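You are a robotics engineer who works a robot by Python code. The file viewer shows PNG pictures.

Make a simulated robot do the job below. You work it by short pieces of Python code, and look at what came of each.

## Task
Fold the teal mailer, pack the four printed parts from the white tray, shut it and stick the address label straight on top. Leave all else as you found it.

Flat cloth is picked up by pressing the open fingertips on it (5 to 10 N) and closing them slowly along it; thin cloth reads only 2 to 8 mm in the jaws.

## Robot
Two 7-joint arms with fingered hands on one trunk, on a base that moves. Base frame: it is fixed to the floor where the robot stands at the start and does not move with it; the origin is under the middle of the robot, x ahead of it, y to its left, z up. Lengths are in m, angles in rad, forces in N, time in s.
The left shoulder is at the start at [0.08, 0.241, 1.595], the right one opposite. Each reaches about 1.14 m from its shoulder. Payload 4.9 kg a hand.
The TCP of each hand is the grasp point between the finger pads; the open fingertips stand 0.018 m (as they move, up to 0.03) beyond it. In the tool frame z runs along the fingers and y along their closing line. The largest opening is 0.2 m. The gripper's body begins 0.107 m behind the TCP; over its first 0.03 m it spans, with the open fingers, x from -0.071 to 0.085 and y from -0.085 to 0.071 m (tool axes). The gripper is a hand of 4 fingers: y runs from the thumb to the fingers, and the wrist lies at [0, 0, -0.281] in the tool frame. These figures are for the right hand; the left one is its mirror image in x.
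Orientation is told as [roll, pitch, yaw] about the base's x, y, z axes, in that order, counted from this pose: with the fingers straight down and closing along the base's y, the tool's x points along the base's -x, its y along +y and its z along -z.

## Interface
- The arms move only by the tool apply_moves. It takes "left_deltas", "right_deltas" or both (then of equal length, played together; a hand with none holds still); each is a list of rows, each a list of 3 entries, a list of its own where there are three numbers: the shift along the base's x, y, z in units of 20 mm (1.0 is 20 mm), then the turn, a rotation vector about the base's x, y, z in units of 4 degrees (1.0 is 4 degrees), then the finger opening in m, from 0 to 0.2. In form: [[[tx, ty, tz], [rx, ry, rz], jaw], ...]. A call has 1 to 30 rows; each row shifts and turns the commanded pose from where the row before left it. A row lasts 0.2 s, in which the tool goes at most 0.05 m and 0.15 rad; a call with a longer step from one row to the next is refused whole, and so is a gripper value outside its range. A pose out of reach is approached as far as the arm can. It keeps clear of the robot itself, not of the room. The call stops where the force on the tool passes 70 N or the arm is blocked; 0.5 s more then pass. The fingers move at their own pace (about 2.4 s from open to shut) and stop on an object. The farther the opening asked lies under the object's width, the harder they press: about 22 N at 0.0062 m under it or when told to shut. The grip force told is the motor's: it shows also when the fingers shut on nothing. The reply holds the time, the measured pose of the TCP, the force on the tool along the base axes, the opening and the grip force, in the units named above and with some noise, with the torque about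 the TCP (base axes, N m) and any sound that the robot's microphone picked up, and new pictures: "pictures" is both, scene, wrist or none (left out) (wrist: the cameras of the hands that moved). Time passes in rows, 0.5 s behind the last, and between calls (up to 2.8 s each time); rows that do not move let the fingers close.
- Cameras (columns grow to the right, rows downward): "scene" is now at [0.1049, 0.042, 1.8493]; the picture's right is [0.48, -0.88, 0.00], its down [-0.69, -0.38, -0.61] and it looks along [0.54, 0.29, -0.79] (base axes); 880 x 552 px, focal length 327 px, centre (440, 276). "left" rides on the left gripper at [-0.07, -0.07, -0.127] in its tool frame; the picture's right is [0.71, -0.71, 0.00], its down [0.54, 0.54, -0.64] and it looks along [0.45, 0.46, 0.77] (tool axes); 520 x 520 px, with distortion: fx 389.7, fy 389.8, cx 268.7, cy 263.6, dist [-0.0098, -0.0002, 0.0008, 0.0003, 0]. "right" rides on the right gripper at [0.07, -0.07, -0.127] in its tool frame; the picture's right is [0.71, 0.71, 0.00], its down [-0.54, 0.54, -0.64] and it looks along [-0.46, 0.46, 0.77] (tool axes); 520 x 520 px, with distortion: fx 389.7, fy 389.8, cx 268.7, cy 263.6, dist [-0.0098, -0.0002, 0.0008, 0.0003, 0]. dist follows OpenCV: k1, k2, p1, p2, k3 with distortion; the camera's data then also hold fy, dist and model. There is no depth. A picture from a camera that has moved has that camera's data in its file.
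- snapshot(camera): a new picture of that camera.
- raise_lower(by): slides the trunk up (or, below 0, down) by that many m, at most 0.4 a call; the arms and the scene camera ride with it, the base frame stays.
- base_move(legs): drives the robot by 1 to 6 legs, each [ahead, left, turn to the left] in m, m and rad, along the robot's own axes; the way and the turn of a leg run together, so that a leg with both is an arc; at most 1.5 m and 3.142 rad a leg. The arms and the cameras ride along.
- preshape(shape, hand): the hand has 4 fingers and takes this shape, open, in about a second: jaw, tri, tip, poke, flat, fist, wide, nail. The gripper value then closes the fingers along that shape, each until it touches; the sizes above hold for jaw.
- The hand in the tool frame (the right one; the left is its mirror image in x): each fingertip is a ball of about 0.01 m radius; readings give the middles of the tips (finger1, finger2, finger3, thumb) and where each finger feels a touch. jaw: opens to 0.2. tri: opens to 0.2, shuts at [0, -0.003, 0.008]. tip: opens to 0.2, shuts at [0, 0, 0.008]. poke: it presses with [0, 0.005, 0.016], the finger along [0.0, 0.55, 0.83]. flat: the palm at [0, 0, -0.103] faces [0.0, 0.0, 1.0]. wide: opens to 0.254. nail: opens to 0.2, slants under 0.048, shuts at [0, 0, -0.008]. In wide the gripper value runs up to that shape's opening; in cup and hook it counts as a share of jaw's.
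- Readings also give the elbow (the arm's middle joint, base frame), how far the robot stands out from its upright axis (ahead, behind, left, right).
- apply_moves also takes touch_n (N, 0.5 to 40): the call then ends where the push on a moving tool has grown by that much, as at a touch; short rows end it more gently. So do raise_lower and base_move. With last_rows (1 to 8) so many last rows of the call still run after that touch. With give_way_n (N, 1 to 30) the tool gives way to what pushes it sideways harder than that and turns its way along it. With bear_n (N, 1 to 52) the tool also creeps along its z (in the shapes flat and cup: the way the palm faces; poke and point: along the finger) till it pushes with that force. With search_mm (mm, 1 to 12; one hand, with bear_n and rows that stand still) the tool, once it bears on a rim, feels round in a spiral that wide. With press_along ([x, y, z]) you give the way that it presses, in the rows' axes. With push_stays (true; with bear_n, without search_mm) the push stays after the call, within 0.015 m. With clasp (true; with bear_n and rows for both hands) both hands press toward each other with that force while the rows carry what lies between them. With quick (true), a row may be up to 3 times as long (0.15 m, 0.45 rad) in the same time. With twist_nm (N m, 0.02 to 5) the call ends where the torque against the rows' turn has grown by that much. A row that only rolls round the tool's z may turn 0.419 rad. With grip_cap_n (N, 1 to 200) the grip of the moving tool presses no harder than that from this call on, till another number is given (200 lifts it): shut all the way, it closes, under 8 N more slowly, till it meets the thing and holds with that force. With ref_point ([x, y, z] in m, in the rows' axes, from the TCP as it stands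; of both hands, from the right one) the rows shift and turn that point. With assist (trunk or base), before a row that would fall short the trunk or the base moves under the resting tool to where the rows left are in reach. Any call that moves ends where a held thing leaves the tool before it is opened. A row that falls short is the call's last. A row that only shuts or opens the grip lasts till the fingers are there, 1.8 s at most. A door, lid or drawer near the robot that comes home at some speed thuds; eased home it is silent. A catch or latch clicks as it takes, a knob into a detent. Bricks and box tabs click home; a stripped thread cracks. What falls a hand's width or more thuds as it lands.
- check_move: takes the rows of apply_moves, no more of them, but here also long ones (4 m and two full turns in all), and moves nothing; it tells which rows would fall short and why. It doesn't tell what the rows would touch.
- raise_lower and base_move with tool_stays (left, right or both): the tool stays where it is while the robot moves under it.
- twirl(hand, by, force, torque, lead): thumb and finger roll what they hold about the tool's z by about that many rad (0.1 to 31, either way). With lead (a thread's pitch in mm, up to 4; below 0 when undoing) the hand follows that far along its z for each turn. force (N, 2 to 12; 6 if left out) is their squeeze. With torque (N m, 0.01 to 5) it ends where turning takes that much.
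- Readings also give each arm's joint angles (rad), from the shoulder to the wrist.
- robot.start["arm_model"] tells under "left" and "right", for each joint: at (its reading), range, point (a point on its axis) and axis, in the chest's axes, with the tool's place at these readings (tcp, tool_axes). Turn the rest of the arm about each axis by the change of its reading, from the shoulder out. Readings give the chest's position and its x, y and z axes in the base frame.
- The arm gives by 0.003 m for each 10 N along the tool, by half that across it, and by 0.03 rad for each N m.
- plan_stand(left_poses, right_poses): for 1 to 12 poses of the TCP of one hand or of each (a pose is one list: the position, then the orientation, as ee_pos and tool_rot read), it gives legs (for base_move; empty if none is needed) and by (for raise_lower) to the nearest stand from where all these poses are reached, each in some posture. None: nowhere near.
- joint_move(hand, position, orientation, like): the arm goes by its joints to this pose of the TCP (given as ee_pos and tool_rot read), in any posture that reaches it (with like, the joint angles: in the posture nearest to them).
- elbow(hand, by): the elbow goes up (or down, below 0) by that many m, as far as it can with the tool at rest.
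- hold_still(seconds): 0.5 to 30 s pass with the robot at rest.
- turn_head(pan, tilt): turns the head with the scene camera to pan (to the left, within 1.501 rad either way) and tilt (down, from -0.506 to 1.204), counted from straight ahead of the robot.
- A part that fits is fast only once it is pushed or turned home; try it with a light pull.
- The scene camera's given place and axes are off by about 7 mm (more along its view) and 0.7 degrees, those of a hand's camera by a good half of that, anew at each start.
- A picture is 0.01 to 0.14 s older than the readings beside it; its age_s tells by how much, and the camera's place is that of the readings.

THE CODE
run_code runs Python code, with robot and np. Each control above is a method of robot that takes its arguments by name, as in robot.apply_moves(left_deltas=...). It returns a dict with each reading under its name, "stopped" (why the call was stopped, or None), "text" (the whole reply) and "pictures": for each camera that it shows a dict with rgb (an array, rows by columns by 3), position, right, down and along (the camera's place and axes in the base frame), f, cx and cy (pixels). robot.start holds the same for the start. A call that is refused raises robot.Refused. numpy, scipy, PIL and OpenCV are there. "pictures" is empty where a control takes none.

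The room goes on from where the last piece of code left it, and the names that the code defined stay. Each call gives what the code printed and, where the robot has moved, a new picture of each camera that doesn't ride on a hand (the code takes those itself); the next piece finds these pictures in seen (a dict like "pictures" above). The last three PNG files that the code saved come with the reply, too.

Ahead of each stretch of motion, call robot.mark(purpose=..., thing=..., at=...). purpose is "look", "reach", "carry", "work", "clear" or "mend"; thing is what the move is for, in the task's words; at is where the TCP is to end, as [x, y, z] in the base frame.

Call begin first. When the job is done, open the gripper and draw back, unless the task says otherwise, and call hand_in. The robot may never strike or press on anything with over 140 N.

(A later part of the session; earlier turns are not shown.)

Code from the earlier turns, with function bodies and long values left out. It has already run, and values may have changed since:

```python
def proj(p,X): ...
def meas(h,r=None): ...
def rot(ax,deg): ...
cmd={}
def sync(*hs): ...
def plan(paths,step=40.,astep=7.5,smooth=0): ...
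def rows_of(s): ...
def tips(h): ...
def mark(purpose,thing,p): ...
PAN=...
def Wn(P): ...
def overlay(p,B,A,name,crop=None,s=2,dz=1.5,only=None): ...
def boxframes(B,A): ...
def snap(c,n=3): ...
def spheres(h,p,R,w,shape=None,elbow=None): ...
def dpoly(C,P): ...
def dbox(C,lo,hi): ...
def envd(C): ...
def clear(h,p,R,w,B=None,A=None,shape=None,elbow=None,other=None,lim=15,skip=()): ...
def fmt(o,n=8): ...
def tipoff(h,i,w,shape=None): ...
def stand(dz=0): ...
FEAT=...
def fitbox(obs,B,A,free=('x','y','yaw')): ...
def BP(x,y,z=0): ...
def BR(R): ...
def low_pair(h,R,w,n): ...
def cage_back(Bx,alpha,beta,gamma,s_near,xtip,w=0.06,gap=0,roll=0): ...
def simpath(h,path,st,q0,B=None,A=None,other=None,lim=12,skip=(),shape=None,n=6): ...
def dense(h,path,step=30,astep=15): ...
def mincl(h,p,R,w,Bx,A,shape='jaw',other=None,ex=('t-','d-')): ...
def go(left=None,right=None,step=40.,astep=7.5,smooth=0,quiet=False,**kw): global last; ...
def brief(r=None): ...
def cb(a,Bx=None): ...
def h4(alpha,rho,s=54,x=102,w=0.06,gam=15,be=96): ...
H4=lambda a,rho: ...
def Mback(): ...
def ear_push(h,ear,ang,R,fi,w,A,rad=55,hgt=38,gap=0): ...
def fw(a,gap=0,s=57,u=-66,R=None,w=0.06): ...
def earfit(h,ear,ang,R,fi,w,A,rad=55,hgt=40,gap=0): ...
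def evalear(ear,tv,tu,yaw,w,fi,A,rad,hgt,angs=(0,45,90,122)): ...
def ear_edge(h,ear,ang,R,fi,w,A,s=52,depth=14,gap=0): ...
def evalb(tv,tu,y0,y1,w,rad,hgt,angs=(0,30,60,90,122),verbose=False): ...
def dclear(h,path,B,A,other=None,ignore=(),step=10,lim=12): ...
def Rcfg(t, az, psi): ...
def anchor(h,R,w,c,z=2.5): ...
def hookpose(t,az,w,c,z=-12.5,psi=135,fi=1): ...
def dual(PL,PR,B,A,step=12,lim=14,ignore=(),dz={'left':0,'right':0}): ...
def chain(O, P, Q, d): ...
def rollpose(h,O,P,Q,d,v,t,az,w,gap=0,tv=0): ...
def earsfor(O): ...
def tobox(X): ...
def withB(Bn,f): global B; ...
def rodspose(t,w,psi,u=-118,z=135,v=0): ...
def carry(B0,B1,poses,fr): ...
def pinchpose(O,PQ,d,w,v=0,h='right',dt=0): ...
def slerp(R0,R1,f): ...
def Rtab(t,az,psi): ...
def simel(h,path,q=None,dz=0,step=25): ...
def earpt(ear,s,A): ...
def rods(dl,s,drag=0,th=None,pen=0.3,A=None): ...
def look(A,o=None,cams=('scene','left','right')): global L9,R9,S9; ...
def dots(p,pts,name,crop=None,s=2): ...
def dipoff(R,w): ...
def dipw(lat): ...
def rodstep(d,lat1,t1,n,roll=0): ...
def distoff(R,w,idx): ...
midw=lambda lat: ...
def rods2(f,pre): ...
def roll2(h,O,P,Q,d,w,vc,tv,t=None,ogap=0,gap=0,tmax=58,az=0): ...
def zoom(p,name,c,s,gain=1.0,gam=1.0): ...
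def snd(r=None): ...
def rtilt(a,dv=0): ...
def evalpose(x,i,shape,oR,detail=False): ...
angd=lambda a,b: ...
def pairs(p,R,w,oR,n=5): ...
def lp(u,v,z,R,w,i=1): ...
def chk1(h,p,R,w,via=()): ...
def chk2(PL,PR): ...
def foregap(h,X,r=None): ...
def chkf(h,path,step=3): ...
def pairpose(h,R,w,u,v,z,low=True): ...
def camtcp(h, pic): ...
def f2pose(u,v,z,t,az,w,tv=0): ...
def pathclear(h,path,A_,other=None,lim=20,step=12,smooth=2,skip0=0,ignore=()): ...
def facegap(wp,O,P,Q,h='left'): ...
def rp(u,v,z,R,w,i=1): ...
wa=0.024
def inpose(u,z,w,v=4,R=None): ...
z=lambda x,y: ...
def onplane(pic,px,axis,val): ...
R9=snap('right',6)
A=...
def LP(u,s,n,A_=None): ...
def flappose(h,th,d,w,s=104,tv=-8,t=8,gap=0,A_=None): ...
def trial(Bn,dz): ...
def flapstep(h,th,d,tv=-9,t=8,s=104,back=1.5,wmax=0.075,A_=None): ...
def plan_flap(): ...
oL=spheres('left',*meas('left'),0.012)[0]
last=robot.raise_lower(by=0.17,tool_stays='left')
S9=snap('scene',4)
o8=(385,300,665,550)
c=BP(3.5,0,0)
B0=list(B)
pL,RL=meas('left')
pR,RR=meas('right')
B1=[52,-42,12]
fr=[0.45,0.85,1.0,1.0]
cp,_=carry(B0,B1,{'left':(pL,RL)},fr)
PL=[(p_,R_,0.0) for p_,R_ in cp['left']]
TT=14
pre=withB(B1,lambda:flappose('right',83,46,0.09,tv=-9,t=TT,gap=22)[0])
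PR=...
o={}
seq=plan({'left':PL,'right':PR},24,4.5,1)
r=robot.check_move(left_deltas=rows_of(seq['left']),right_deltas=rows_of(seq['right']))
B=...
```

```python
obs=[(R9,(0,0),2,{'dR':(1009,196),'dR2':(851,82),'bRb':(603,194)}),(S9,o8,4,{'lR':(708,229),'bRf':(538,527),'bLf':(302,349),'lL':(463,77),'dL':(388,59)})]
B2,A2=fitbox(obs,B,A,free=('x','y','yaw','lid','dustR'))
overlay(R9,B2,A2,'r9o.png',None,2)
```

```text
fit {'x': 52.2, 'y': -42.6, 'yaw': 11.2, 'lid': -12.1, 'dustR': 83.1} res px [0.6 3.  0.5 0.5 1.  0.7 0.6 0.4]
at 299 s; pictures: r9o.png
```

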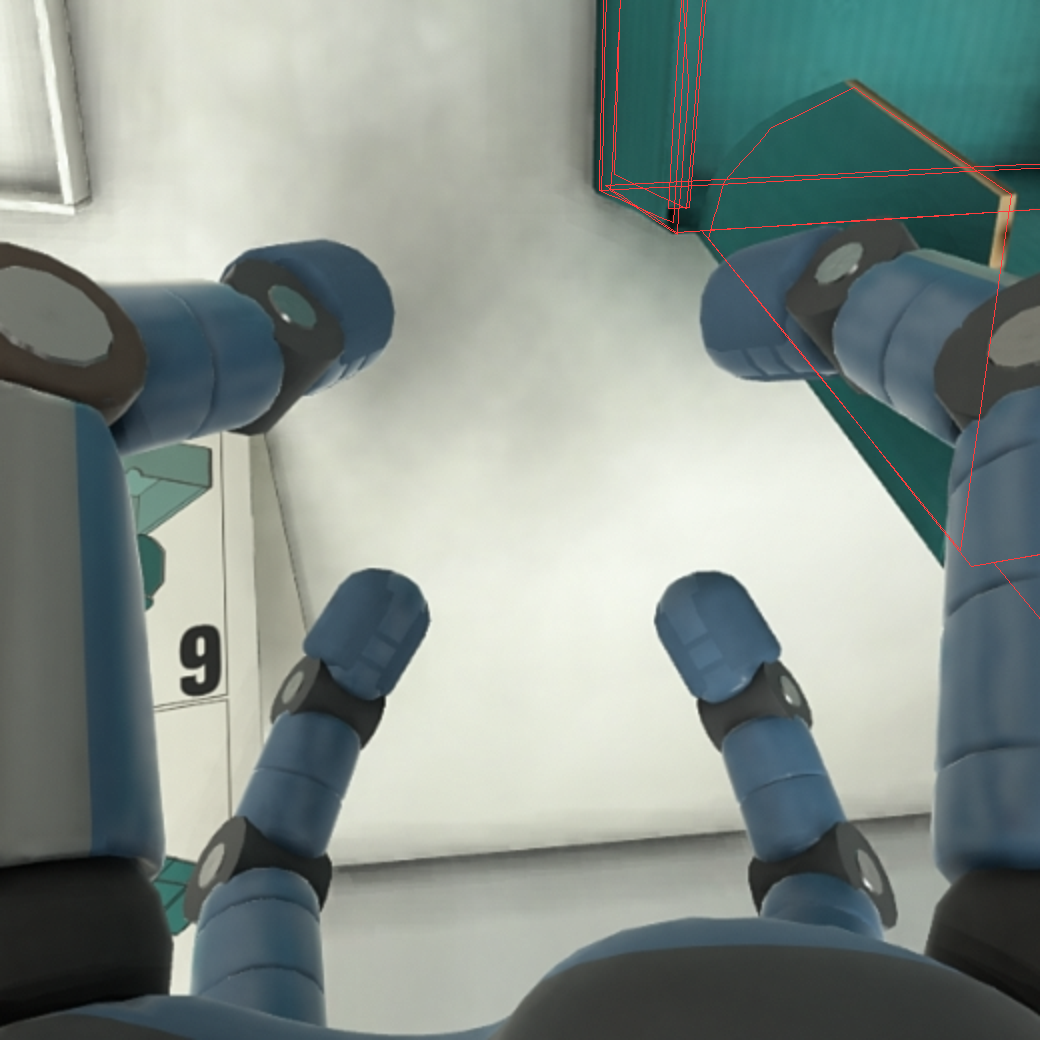

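```python
B=[52.2,-42.4,11.3];Rb=BR(np.eye(3));A.update(lid=-13)
def sweep(h,steps,tv=-9):
    P=[]
    for th,d,t,wmin in steps:
        w=max(flapstep(h,th,d,tv=tv,t=t,back=1.0),wmin);wp,Ax=flappose(h,th,d,w,tv=tv,t=t);P.append(wp)
        print(th,round(w,3),tobox(wp[0]).round(),fmt(clear(h,*wp,B,{**A,**Ax},lim=7),7))
    return P
P=sweep('right',[(88,47,13,0.092),(110,47,11,0.092),(130,47,9,0),(145,47,8,0),(158,47,6,0),(168,47,5,0),(176,47,4,0)])
Rf=P[-1][1];fin=(LP(104-36,104,1.5)-Rf@[0,0,6],Rf,0.0)
print(tobox(fin[0]).round(),fmt(clear('right',fin[0],Rf,0.015,B,{**A,'dustR':178},lim=7),9))
mark('work','teal mailer: crease the right dust flap',fin[0])
go(right=[w_+(12,) for w_ in P]+[fin+(12,),(None,),(None,)],astep=4,smooth=1);snd()
A.update(dustR=176);look(A,cams=('scene','right'))
```

```text
88 0.092 [158. 104. 178.] f1d-dustR:-5 f1m-dustR:-4 f1t-dustR:-2
110 0.094 [140. 103. 180.] f1d-dustR:-1 f1t-dustR:-1 f1m-dustR:-0
130 0.082 [120. 104. 182.] f1t-dustR:-1 f1d-dustR:1 f1m-dustR:3 f2p-tuck:7
145 0.064 [103. 104. 182.] f1t-dustR:-1 f1d-dustR:3 f2p-tuck:4 f1m-dustR:6
158 0.044 [ 88. 105. 182.] f1t-dustR:-1 f2t-lid:4 f2p-tuck:4 f1d-dustR:5 f3t-dustR:5 f3t-lid:5
168 0.032 [ 80. 108. 182.] f1t-dustR:-1 f2t-lid:2 f3t-lid:3 f3t-dustR:4 f1d-dustR:6 f2p-tuck:6 f4t-dustR:7
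176 0.022 [ 73. 111. 181.] f1t-dustR:-0 f4t-dustR:1 f2t-lid:2 f3t-lid:2 f4t-lid:2 f1t-lid:3 f3t-dustR:3
[ 68. 109. 178.] f2t-lid:-2 f3t-lid:-1 f1t-dustR:-1 f3t-dustR:-1 f4t-dustR:-0 f2t-dustR:0 f4t-lid:1 f1t-lid:1 f2d-lid:4
t=303.1 
 L p[-63.5 -61.   33.8] z[-0.01  0.04 -1.  ] F[-3.8 -1.9 12.8] w0.0307 g22.5 el[  35. -458.  433.] touch [[-51.0, -75.0, 28.0], [-57.0, -43.0, 30.0], [-67.0, -57.0, 31.0], None]
 R p[ 99.5  77.8 179.9] z[-0.04 -0.17 -0.99] F[7.  3.  4.8] w0.0385 g22.0 el[ 260. -267.  493.] touch [[98.0, 69.0, 176.0], [95.0, 83.0, 181.0], [106.0, 84.0, 180.0], None]
SOUND: []
at 303 s; pictures: scene, s9o.png, r9o.png
```

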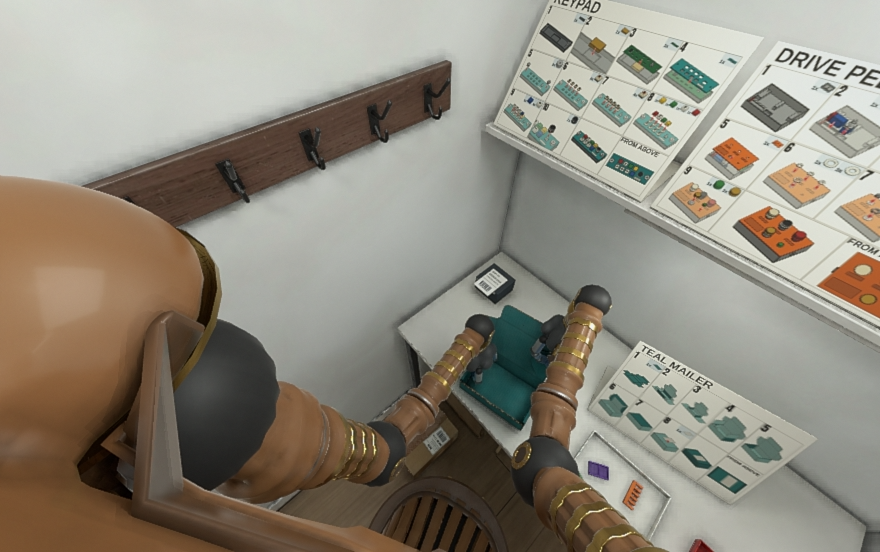

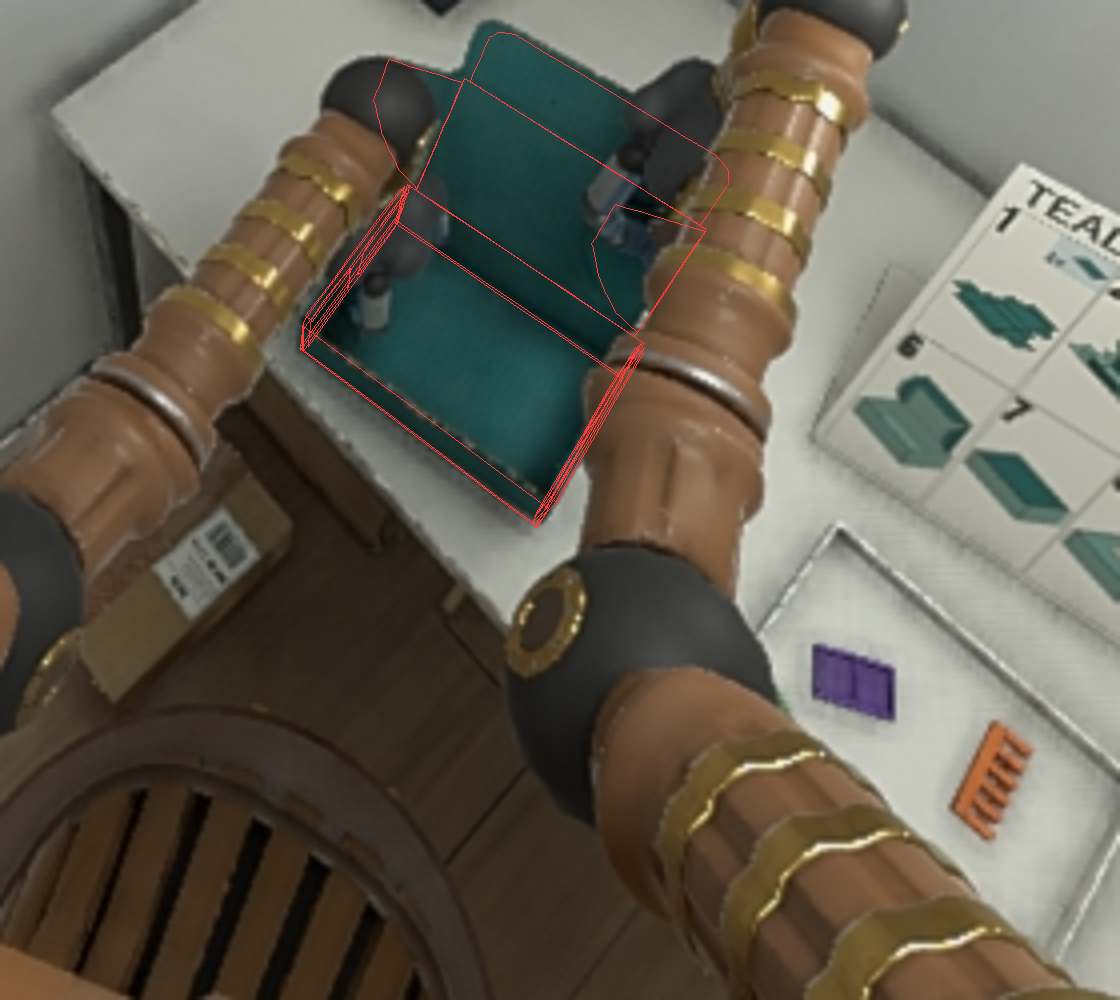

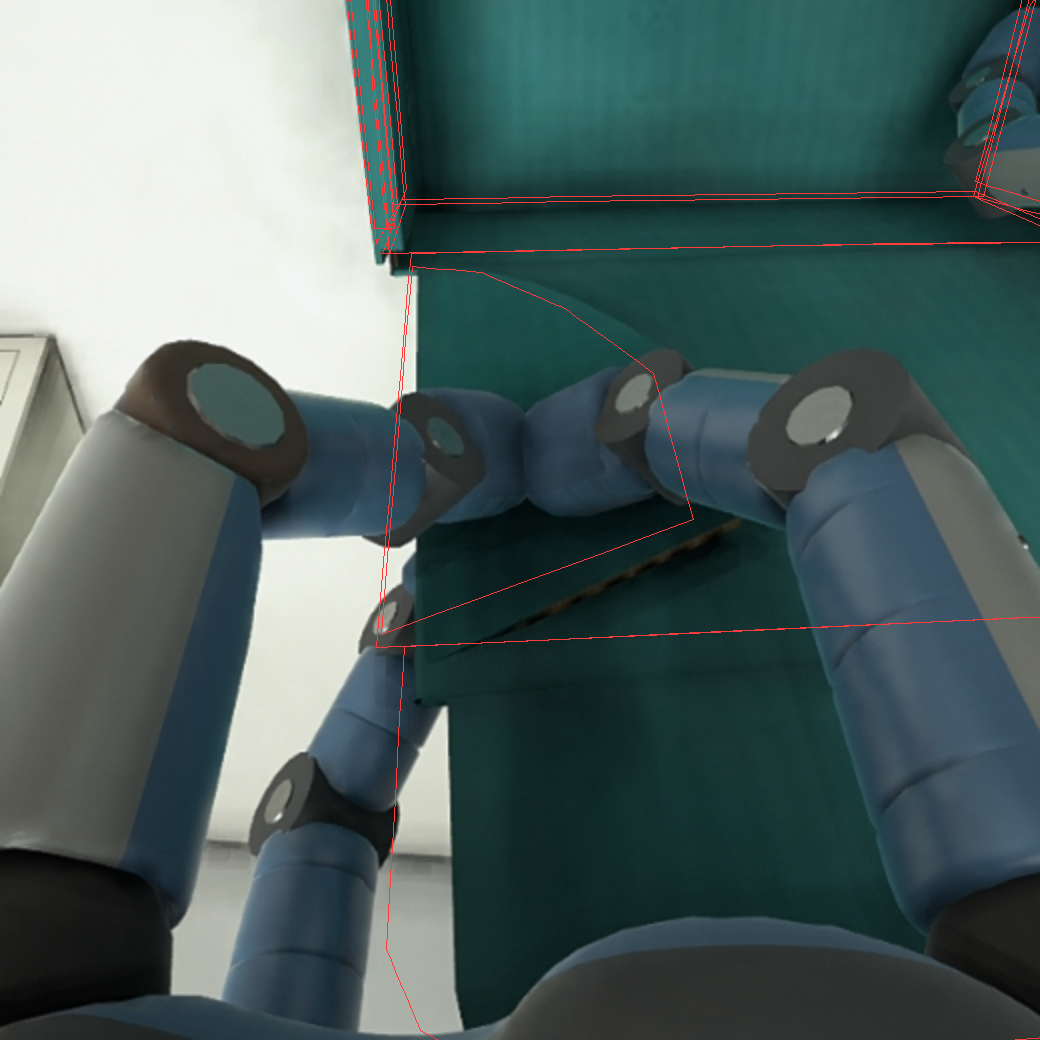

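```python
P=sweep('right',[(160,47,5,0.062),(140,47,8,0.075),(115,47,11,0.092),(92,47,13,0.092)])
out=flappose('right',88,47,0.092,tv=-5,t=14,gap=12)[0]
mark('clear','teal mailer: right dust flap',out[0])
go(right=[P[0]+(8,)]+[w_+(13,) for w_ in P[1:]]+[out+(13,)],astep=4,smooth=1);snd()
A.update(dustR=90);look(A,cams=('scene','right'))
```

```text
160 0.062 [ 94. 113. 181.] f1t-dustR:-1 f1d-dustR:5
140 0.075 [110. 105. 182.] f1t-dustR:-1 f1d-dustR:2 f1m-dustR:5 f2p-tuck:6
115 0.092 [135. 103. 180.] f1d-dustR:-1 f1t-dustR:-1 f1m-dustR:1
92 0.092 [155. 103. 179.] f1d-dustR:-4 f1m-dustR:-3 f1t-dustR:-2
t=305.8 
 L p[-63.1 -58.7  32.7] z[-0.01  0.04 -1.  ] F[-1.7 -1.6 13.8] w0.0307 g22.1 el[  35. -458.  433.] touch [[-51.0, -73.0, 29.0], [-57.0, -40.0, 30.0], [-67.0, -55.0, 29.0], None]
 R p[197.9  92.8 178.6] z[-0.22 -0.13 -0.97] F[ 0.3  0.2 -0.2] w0.0922 g0.0 el[ 323. -282.  460.] 
SOUND: []
at 306 s; pictures: scene, s9o.png, r9o.png
```

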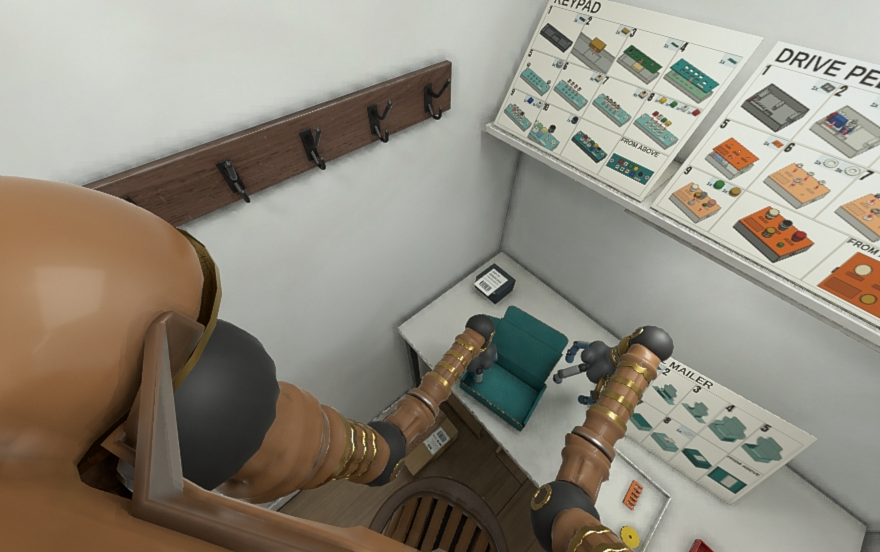

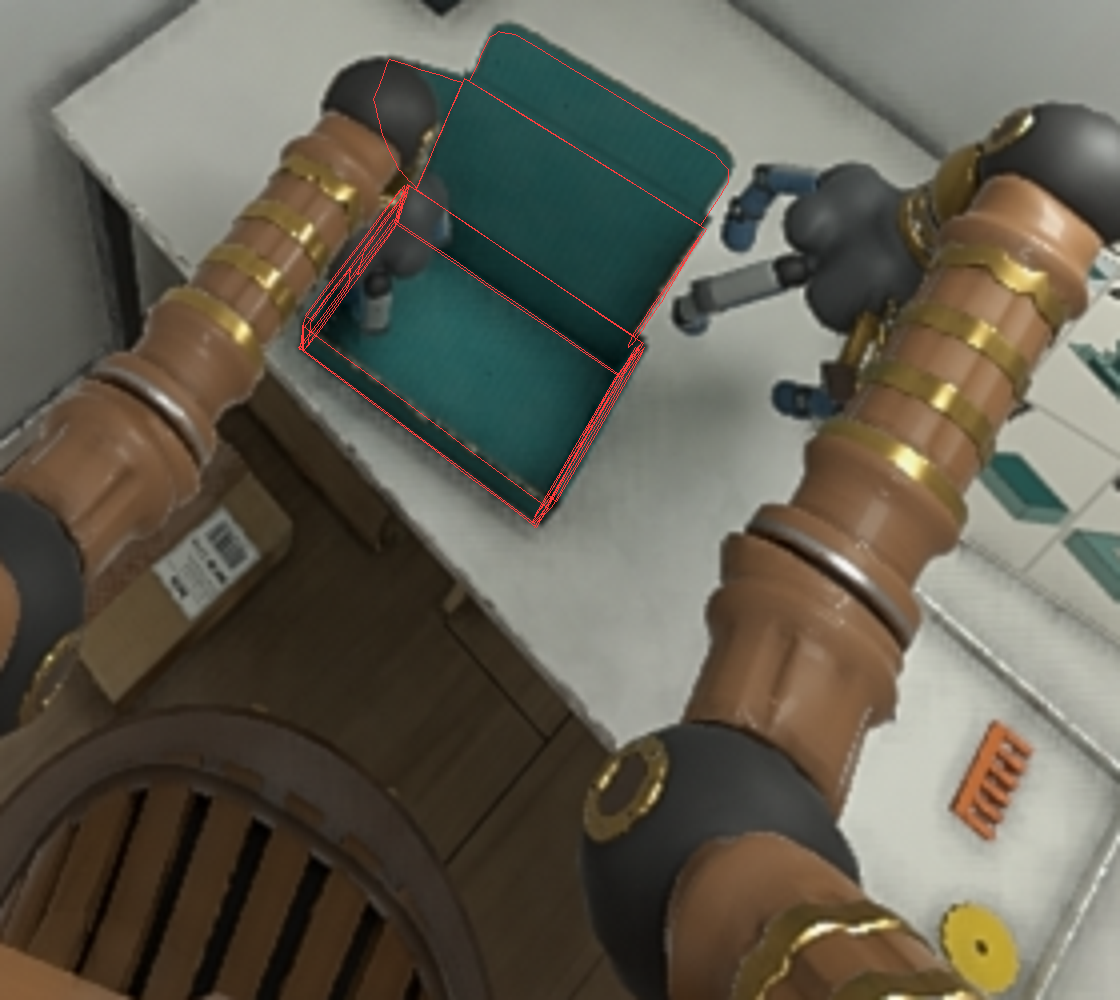

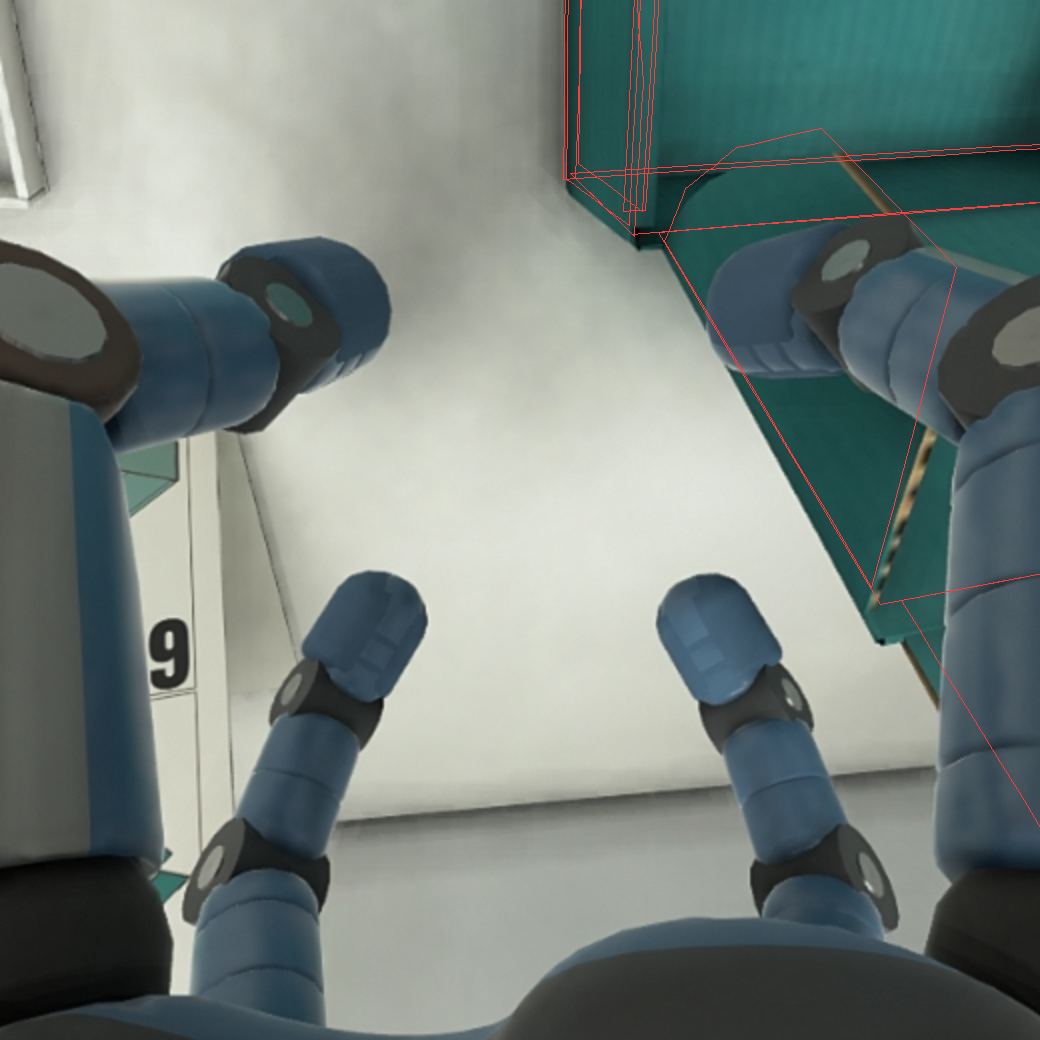

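```python
PAN['dustR']=[(104,148),(126,155),(150,178),(169.5,210),(169.5,260),(104,282)];PAN['dustL']=[(-x,y) for x,y in PAN['dustR']]
FEAT.update(dR=('dustR',169.5,260),dR2=('dustR',169.5,210),dL=('dustL',-169.5,260),dL2=('dustL',-169.5,210))
obs=[(R9,(0,0),2,{'dR2':(836,153),'bRb':(571,188),'bR':(640,248),'lR':(880,640)}),(S9,o8,4,{'lR':(708,222),'bRf':(540,524),'bLf':(302,349),'lL':(464,72)})]
B,A=fitbox(obs,B,A,free=('x','y','yaw','lid','dustR'));B=[float(x) for x in B[:3]];Rb=BR(np.eye(3))
Ra=rot(Rb[:,0],13)@Rcfg(19,0,135)
o=np.array([Ra@tipoff('right',i,wa) for i in range(4)]);pa=BP(17,-5,14-o[:,2].min())
oL=spheres('left',*meas('left'),0.02)[0];RR=meas('right')[1];print(tobox(meas('right')[0]))
PR=[(BP(178,20,176),slerp(RR,Ra,0.35),0.05),(BP(120,-32,150),slerp(RR,Ra,0.7),wa),(BP(36,-18,106),Ra,wa),(pa+[0,0,36],Ra,wa),(pa+[0,0,3],Ra,wa)]
o=pathclear('right',PR,A,oL,lim=25,smooth=1,step=20,ignore=('base','table'));print(fmt(o,10))
seq=plan({'right':PR},34,6,1);r=robot.check_move(right_deltas=rows_of(seq['right']));print(len(seq['right']),r['text'][:150])
if min(o.values())>5 and r['text'].startswith('every'):
    mark('reach','teal mailer: floor',pa)
    go(right=[w_+(36,) for w_ in PR[:4]]+[PR[4]+(14,)],astep=6,smooth=1)
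    mark('work','teal mailer: hold its floor down',pa)
    go(right=[(None,)]*4,bear_n=18,press_along=[0,0,-1],push_stays=True);cmd['right'][2]=wa
    look(A,cams=('scene',))
```

```text
fit {'x': 50.9, 'y': -41.0, 'yaw': 12.3, 'lid': -15.3, 'dustR': 91.7} res px [0.6 1.7 2.5 3.6 1.  0.8 0.7 0.3]
[172.0187  99.5378 178.6   ]
f1p-front:8 f3p-dustR:10 f4p-front:11 f1m-front:12 f1m-dustR:12 palm-dustR:13 f3m-dustR:13 f1d-dustR:13 f4m-front:15 f1t-dustR:16
13 every row is in reach
right fingertips at the last pose, as now bent (base frame): [[0.615, 0.369, 0.879], [0.683, 0.406, 0.897], [0.723, 0.342, 0.872
t=309.2 
 L p[-63.1 -58.6  32.4] z[-0.01  0.04 -1.  ] F[-1.3 -2.1 12. ] w0.0311 g22.4 el[  35. -459.  433.] touch [[-51.0, -72.0, 29.0], [-58.0, -41.0, 30.0], [-66.0, -55.0, 30.0], None]
 R p[ 68.8 -42.9  31.5] z[-0.36  0.14 -0.92] F[ 0.1 -0.  -1.1] w0.0242 g0.0 el[ 465. -343.  425.] 
t=310.5 
 L p[-63.1 -58.6  32.4] z[-0.01  0.03 -1.  ] F[-2.7 -0.4 11.1] w0.0311 g22.4 el[  37. -456.  432.] touch [[-51.0, -73.0, 28.0], [-57.0, -41.0, 30.0], [-67.0, -55.0, 30.0], None]
 R p[ 70.7 -43.2  25.4] z[-0.36  0.13 -0.92] F[ 3.4 -2.5 10.8] w0.0242 g0.1 el[ 459. -345.  423.] touch [None, None, None, [82.0, -44.0, 4.0]]
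at 310 s; pictures: scene, s9o.png
```

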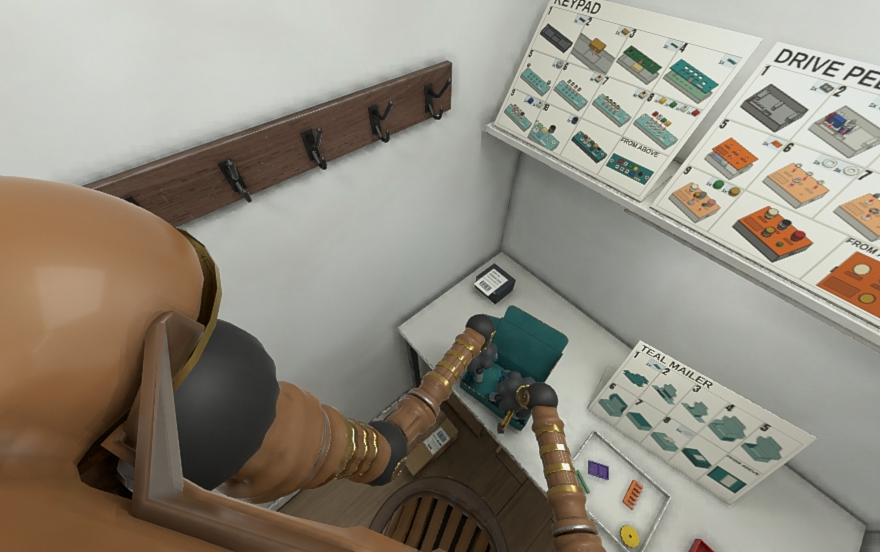

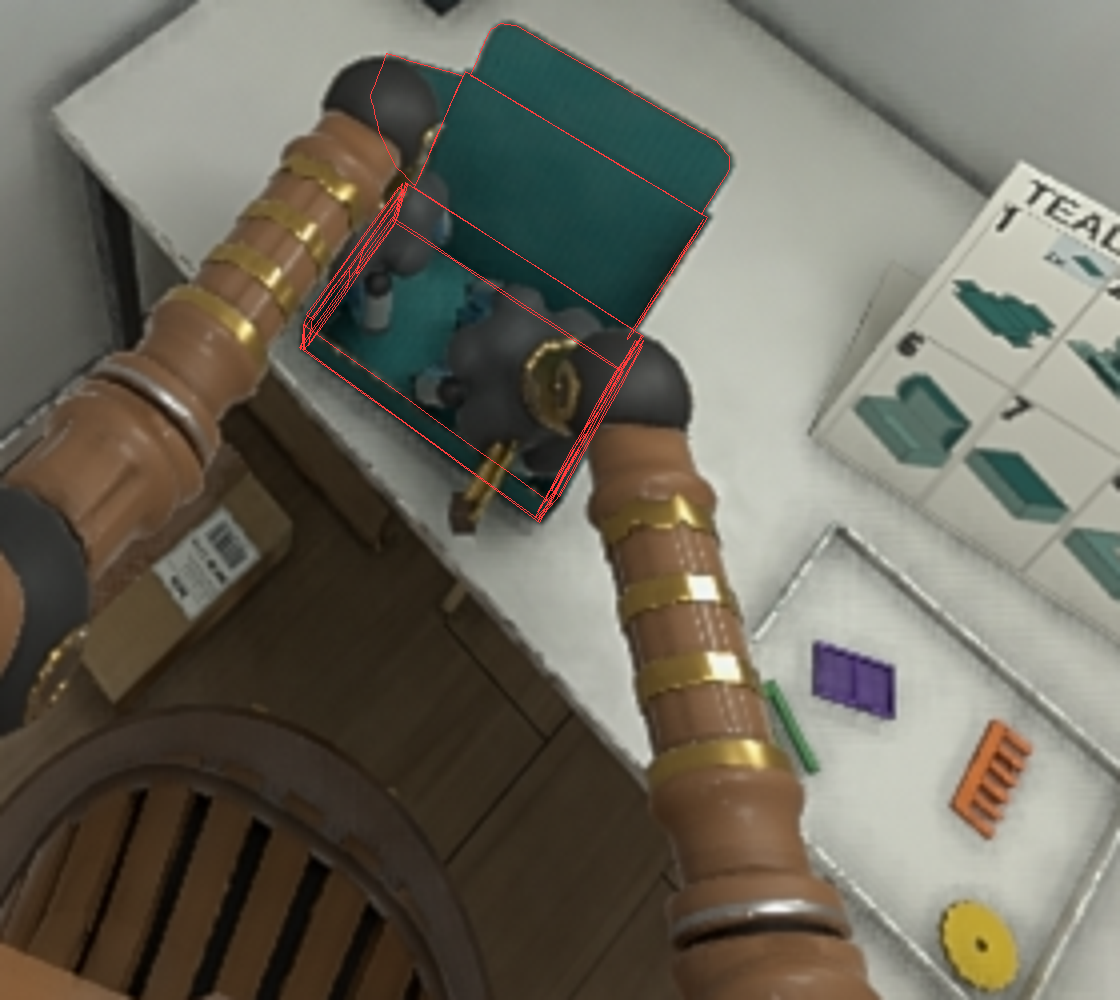

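```python
Rt=rot(Rb[:,0],-9)@Rcfg(5,0,135);UT=38
pR,RR=meas('right');cmd['right'][0]=pR-[0,0,8]
PR=[(pR+[0,0,45],RR,wa),(BP(20,0,150),slerp(RR,Rt,0.25),0.04),(BP(30,50,268),slerp(RR,Rt,0.5),0.05),(LP(UT,240,18),slerp(RR,Rt,0.8),0.05),(LP(UT,212,2),Rt,0.05),(LP(UT,158,0),Rt,0.036)]
oL=spheres('left',*meas('left'),0.02)[0]
o=pathclear('right',PR,A,oL,lim=25,smooth=1,step=20,skip0=2,ignore=('base','table'));print(fmt(o,10))
seq=plan({'right':PR},38,6,1);r=robot.check_move(right_deltas=rows_of(seq['right']));print(len(seq['right']),r['text'][:150]);simel('right',PR)
if min(o.values())>4 and r['text'].startswith('every'):
    mark('reach','teal mailer: tuck of the lid',PR[-1][0])
    go(right=[w_+(38,) for w_ in PR[:5]]+[PR[5]+(20,)],astep=6,smooth=1);sync('right');cmd['right'][2]=0.036
    look(A,cams=('scene','right'))
```

```text
f3t-tuck:3 f4t-tuck:5 f4t-lid:5 f1t-tuck:6 f3d-tuck:7 f2t-tuck:7 f1t-lid:7 f3p-dustR:7 f3m-tuck:9 f3t-lid:11
16 every row is in reach
right fingertips at the last pose, as now bent (base frame): [[0.778, 0.407, 1.069], [0.804, 0.422, 1.064], [0.817, 0.394, 1.062
right max err 0.0 q4max 1.73 q6min -1.90 q7 -0.59..-0.23 elbow u 241..474 wrist u min 71
at 310 s; pictures: scene
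```

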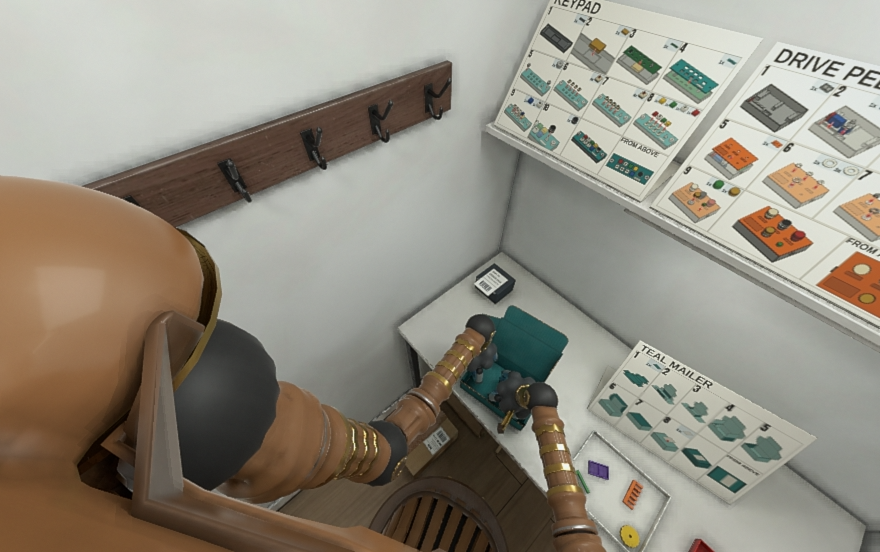

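```python
PR=[(pR+[0,0,45],RR,wa),(BP(16,-2,150),slerp(RR,Rt,0.25),0.04),(BP(28,50,280),slerp(RR,Rt,0.5),0.055),(LP(UT,250,18),slerp(RR,Rt,0.8),0.055),(LP(UT,228,1),Rt,0.055),(LP(UT,158,0),Rt,0.055)]
o=pathclear('right',PR,A,oL,lim=25,smooth=1,step=30,skip0=1,ignore=('base','table'));print(fmt(o,10))
if min(o.values())>5:
    mark('reach','teal mailer: tuck of the lid',PR[-1][0])
    go(right=[w_+(38,) for w_ in PR[:5]]+[PR[5]+(20,)],astep=6,smooth=1);sync('right');cmd['right'][2]=0.055
    look(A,cams=('scene','right'))
```

```text
f4p-front:11 f2m-hand:11 f3t-tuck:11 f3p-dustR:11 f4t-tuck:12 f4t-lid:12 f2p-hand:12 f1t-tuck:13 f1p-front:13 f1m-front:13
t=314.3 
 L p[-63.1 -58.4  32.4] z[-0.01  0.03 -1.  ] F[-1.5 -1.2 11.4] w0.0311 g22.2 el[  35. -457.  434.] touch [[-50.0, -72.0, 29.0], [-56.0, -40.0, 30.0], [-67.0, -54.0, 29.0], None]
 R p[ 60.2  97.2 222.5] z[-0.05 -0.16 -0.99] F[-0.4 -0.3 -0.7] w0.0551 g0.1 el[ 256. -238.  506.]
at 314 s; pictures: scene, s9o.png, r9o.png
```

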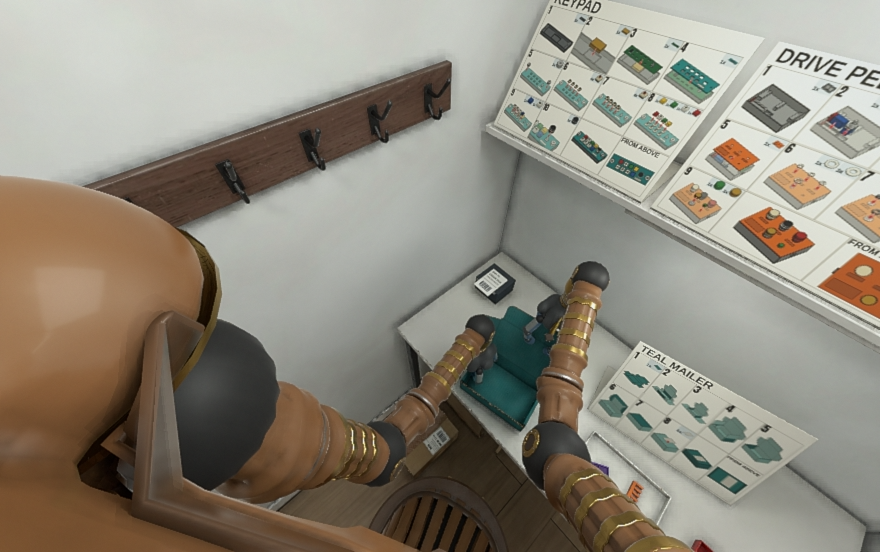

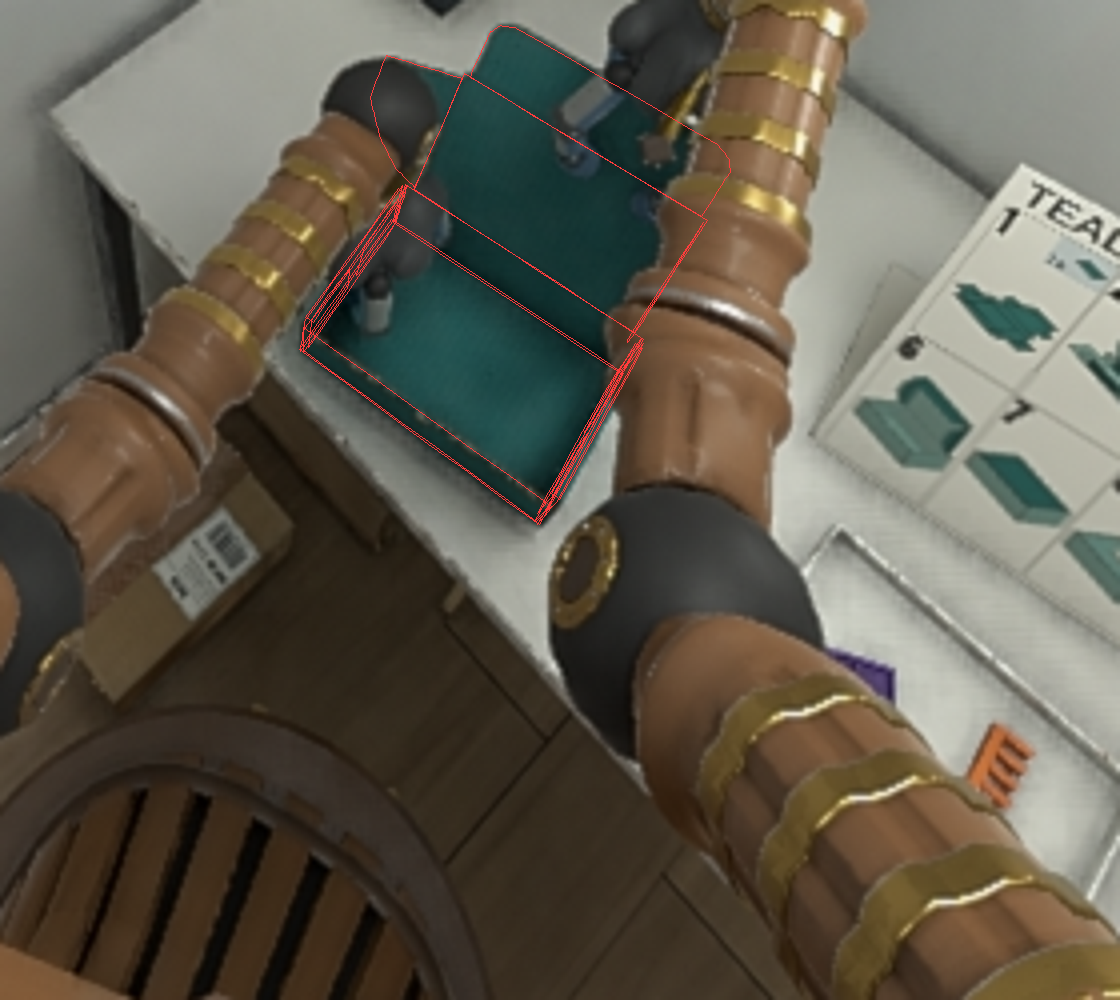

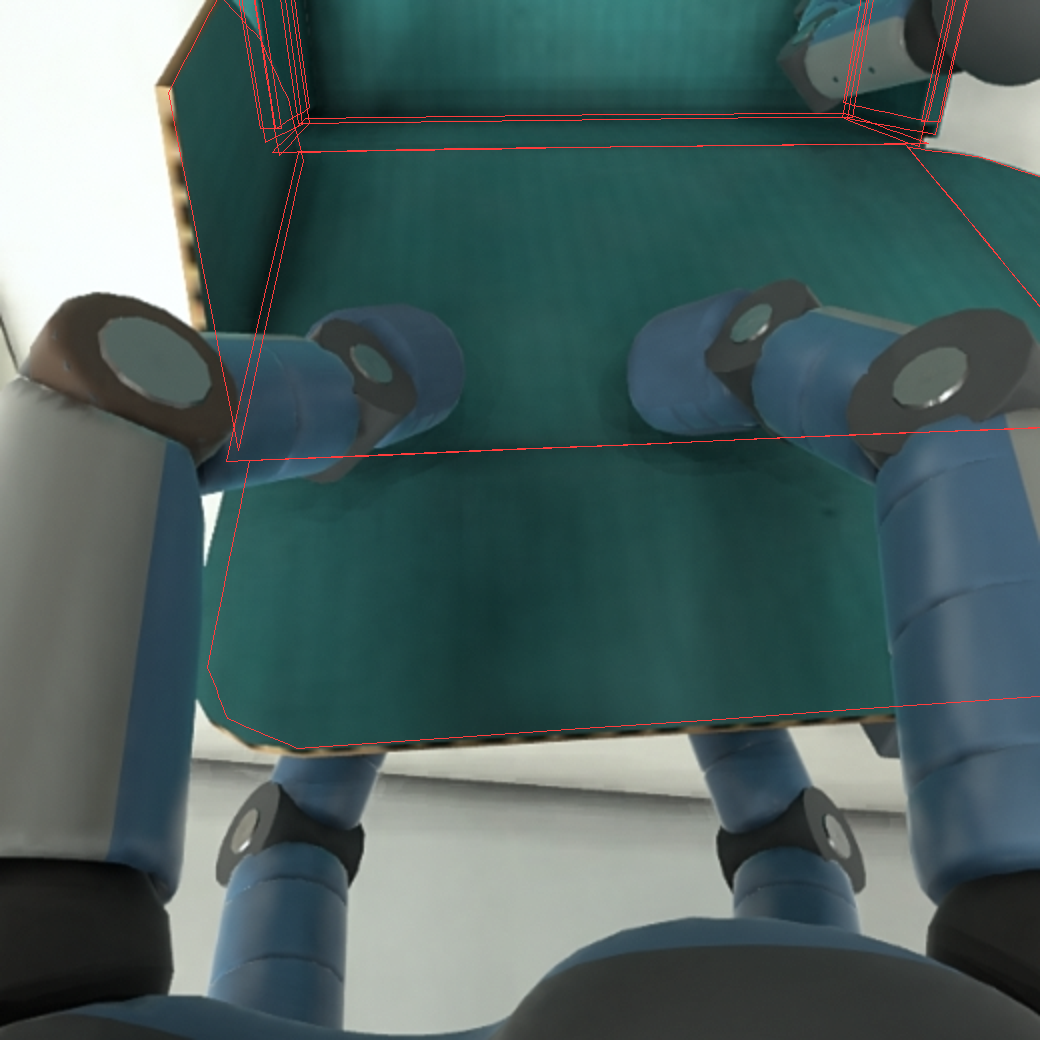

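```python
A5={**A,'lid':-6};Rt2=rot(Rb[:,0],-9)@Rcfg(5,0,135)
mark('work','teal mailer: hold the lid by its tuck',LP(UT,160,0,A5))
go(right=[(LP(UT,160,0),Rt2,0.0),(LP(UT,160,0,A5),Rt2,0.0,9),(LP(UT,152,0,A5),Rt2,0.0,4),(None,)]);snd();print(last['right_fingertips'])
A=A5
look(A,cams=('scene','right'))
```

```text
t=316.1 
 L p[-63.1 -58.4  32.4] z[-0.01  0.03 -1.  ] F[-0.3 -1.6 12. ] w0.0311 g21.4 el[  35. -457.  434.] touch [[-50.0, -74.0, 29.0], [-56.0, -41.0, 30.0], [-66.0, -55.0, 30.0], None]
 R p[ 63.2  69.4 221.5] z[-0.05 -0.17 -0.98] F[ 0.8  0.2 -0.8] w0.0083 g0.0 el[ 268. -258.  493.] touch [None, None, [74.0, 75.0, 212.0], [66.0, 65.0, 213.0]]
SOUND: []
[[0.0147, -0.0006, 0.0083], [-0.0001, 0.0213, 0.0083], [-0.0182, 0.0015, 0.0091], [0.0004, -0.0117, 0.0088]]
at 316 s; pictures: scene, s9o.png, r9o.png
```

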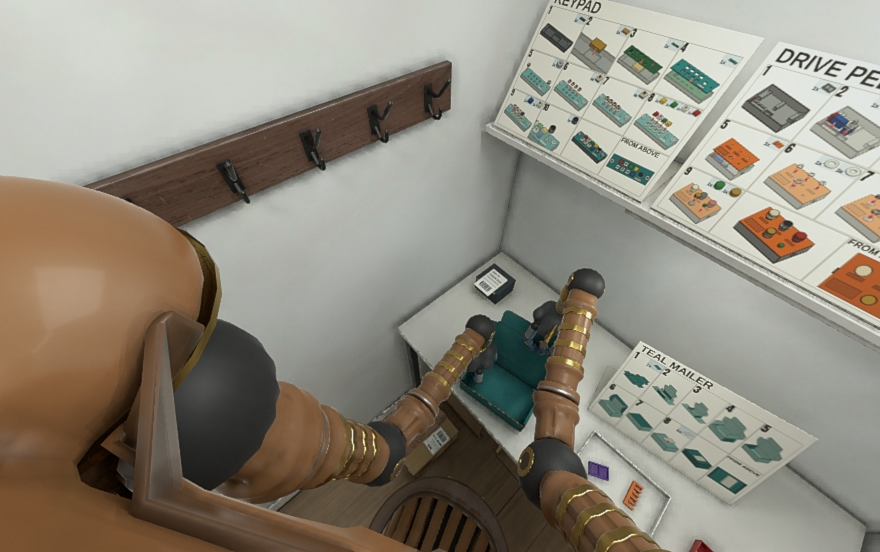

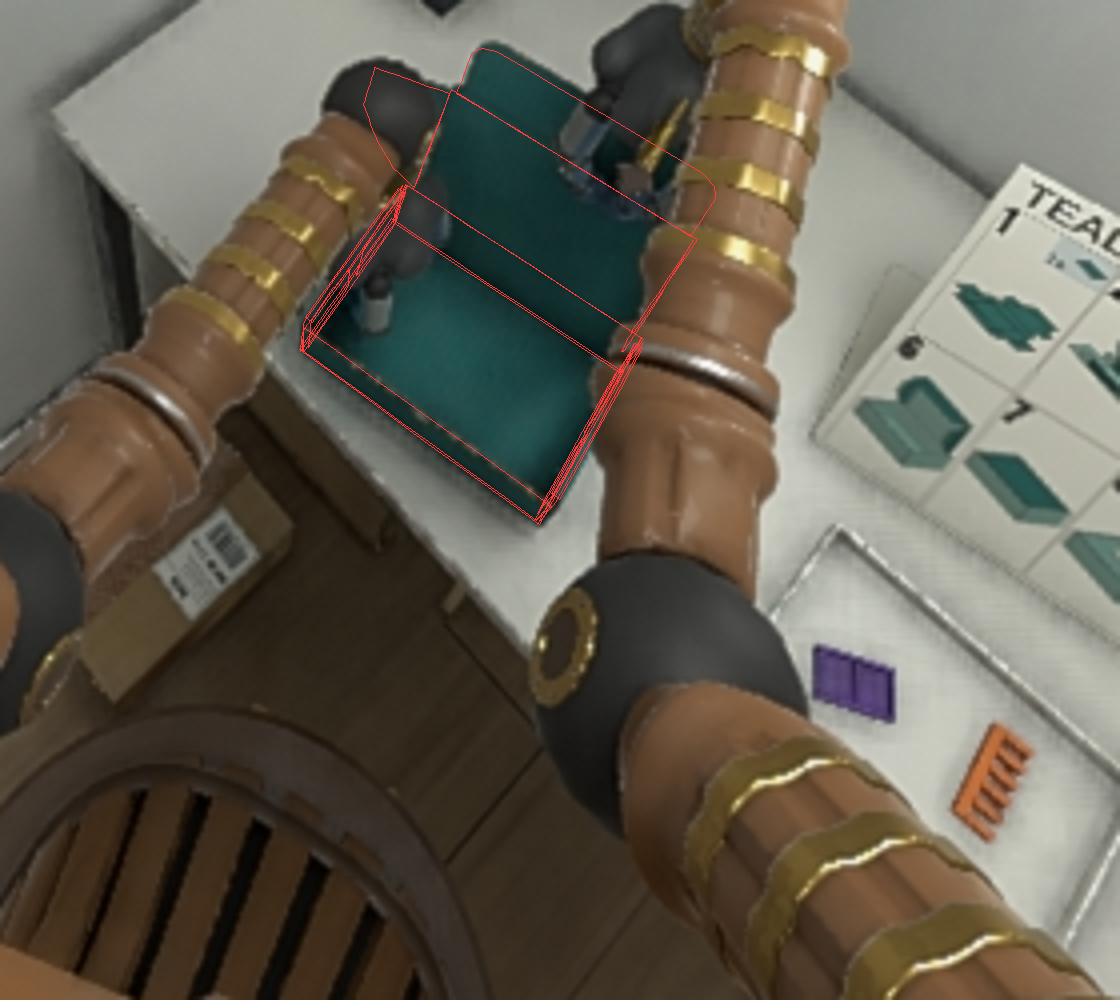

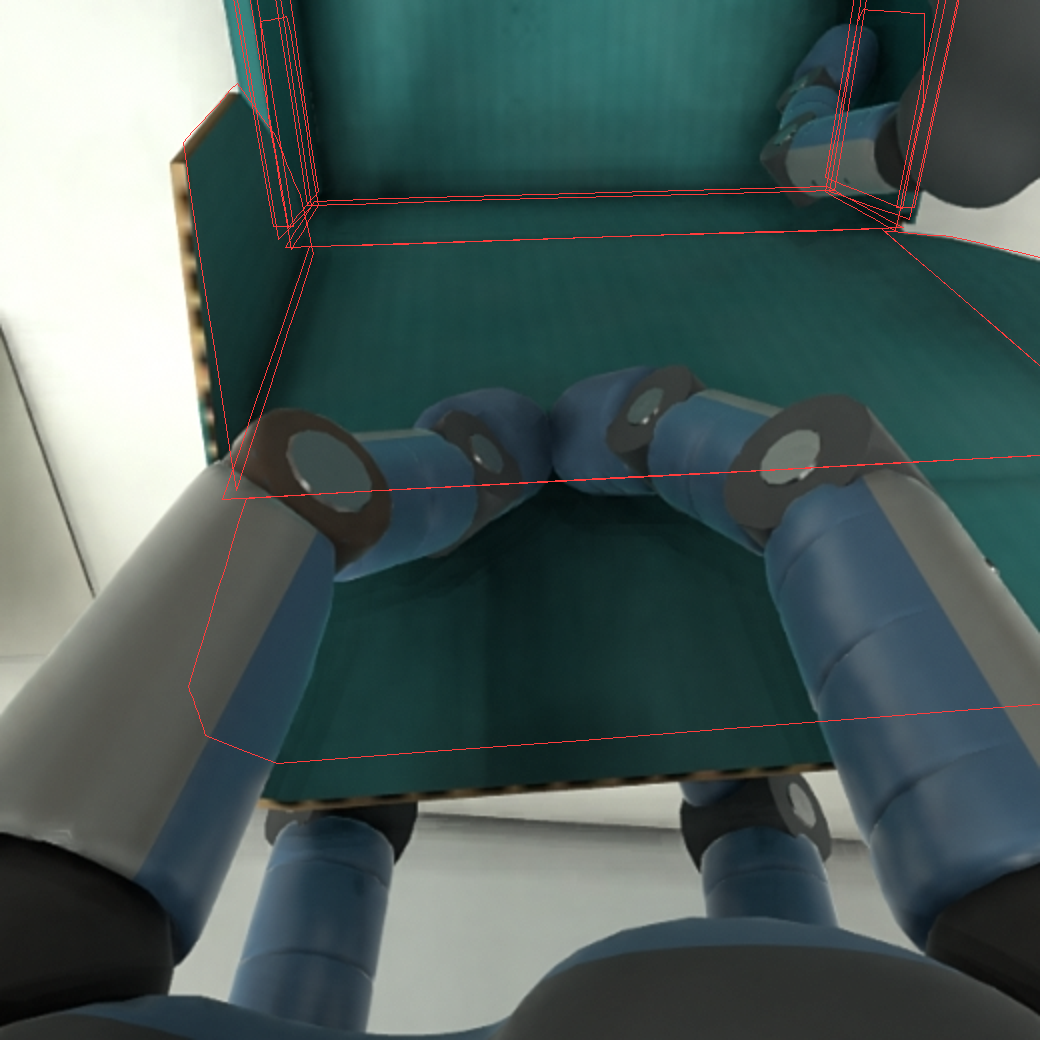

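```python
go(right=[(LP(UT,160,0),Rt2,0.0),(None,),(None,),(None,)]);print(last['right_fingertips'])
Fi=np.linalg.inv(boxframes(B,A)['lid']);print([(Fi@np.r_[t_,1])[:3].round(1)-[0,145.5,0] for t_ in tips('right')])
```

```text
t=317.4 
 L p[-63.  -58.2  32.4] z[-0.01  0.03 -1.  ] F[-0.3 -1.2 12.2] w0.0311 g22.2 el[  35. -457.  434.] touch [[-50.0, -73.0, 27.0], [-56.0, -41.0, 28.0], [-67.0, -54.0, 29.0], None]
 R p[ 63.7  69.8 229. ] z[-0.05 -0.17 -0.98] F[-1.1 -0.8 -3.2] w0.0087 g22.2 el[ 266. -258.  494.] touch [[59.0, 66.0, 222.0], [55.0, 73.0, 225.0], [70.0, 74.0, 223.0], [66.0, 68.0, 222.0]]
[[0.0089, 0.002, 0.0083], [-0.0032, 0.0137, 0.005], [-0.0128, 0.0018, 0.006], [-0.0003, -0.0085, 0.0058]]
[array([ 27.6, 151.3,   5.8]), array([ 28.3, 154.7, -11. ]), array([ 43.3, 152.4,  -9.3]), array([ 41.7, 152.5,   6.8])]
at 317 s; pictures: scene
```

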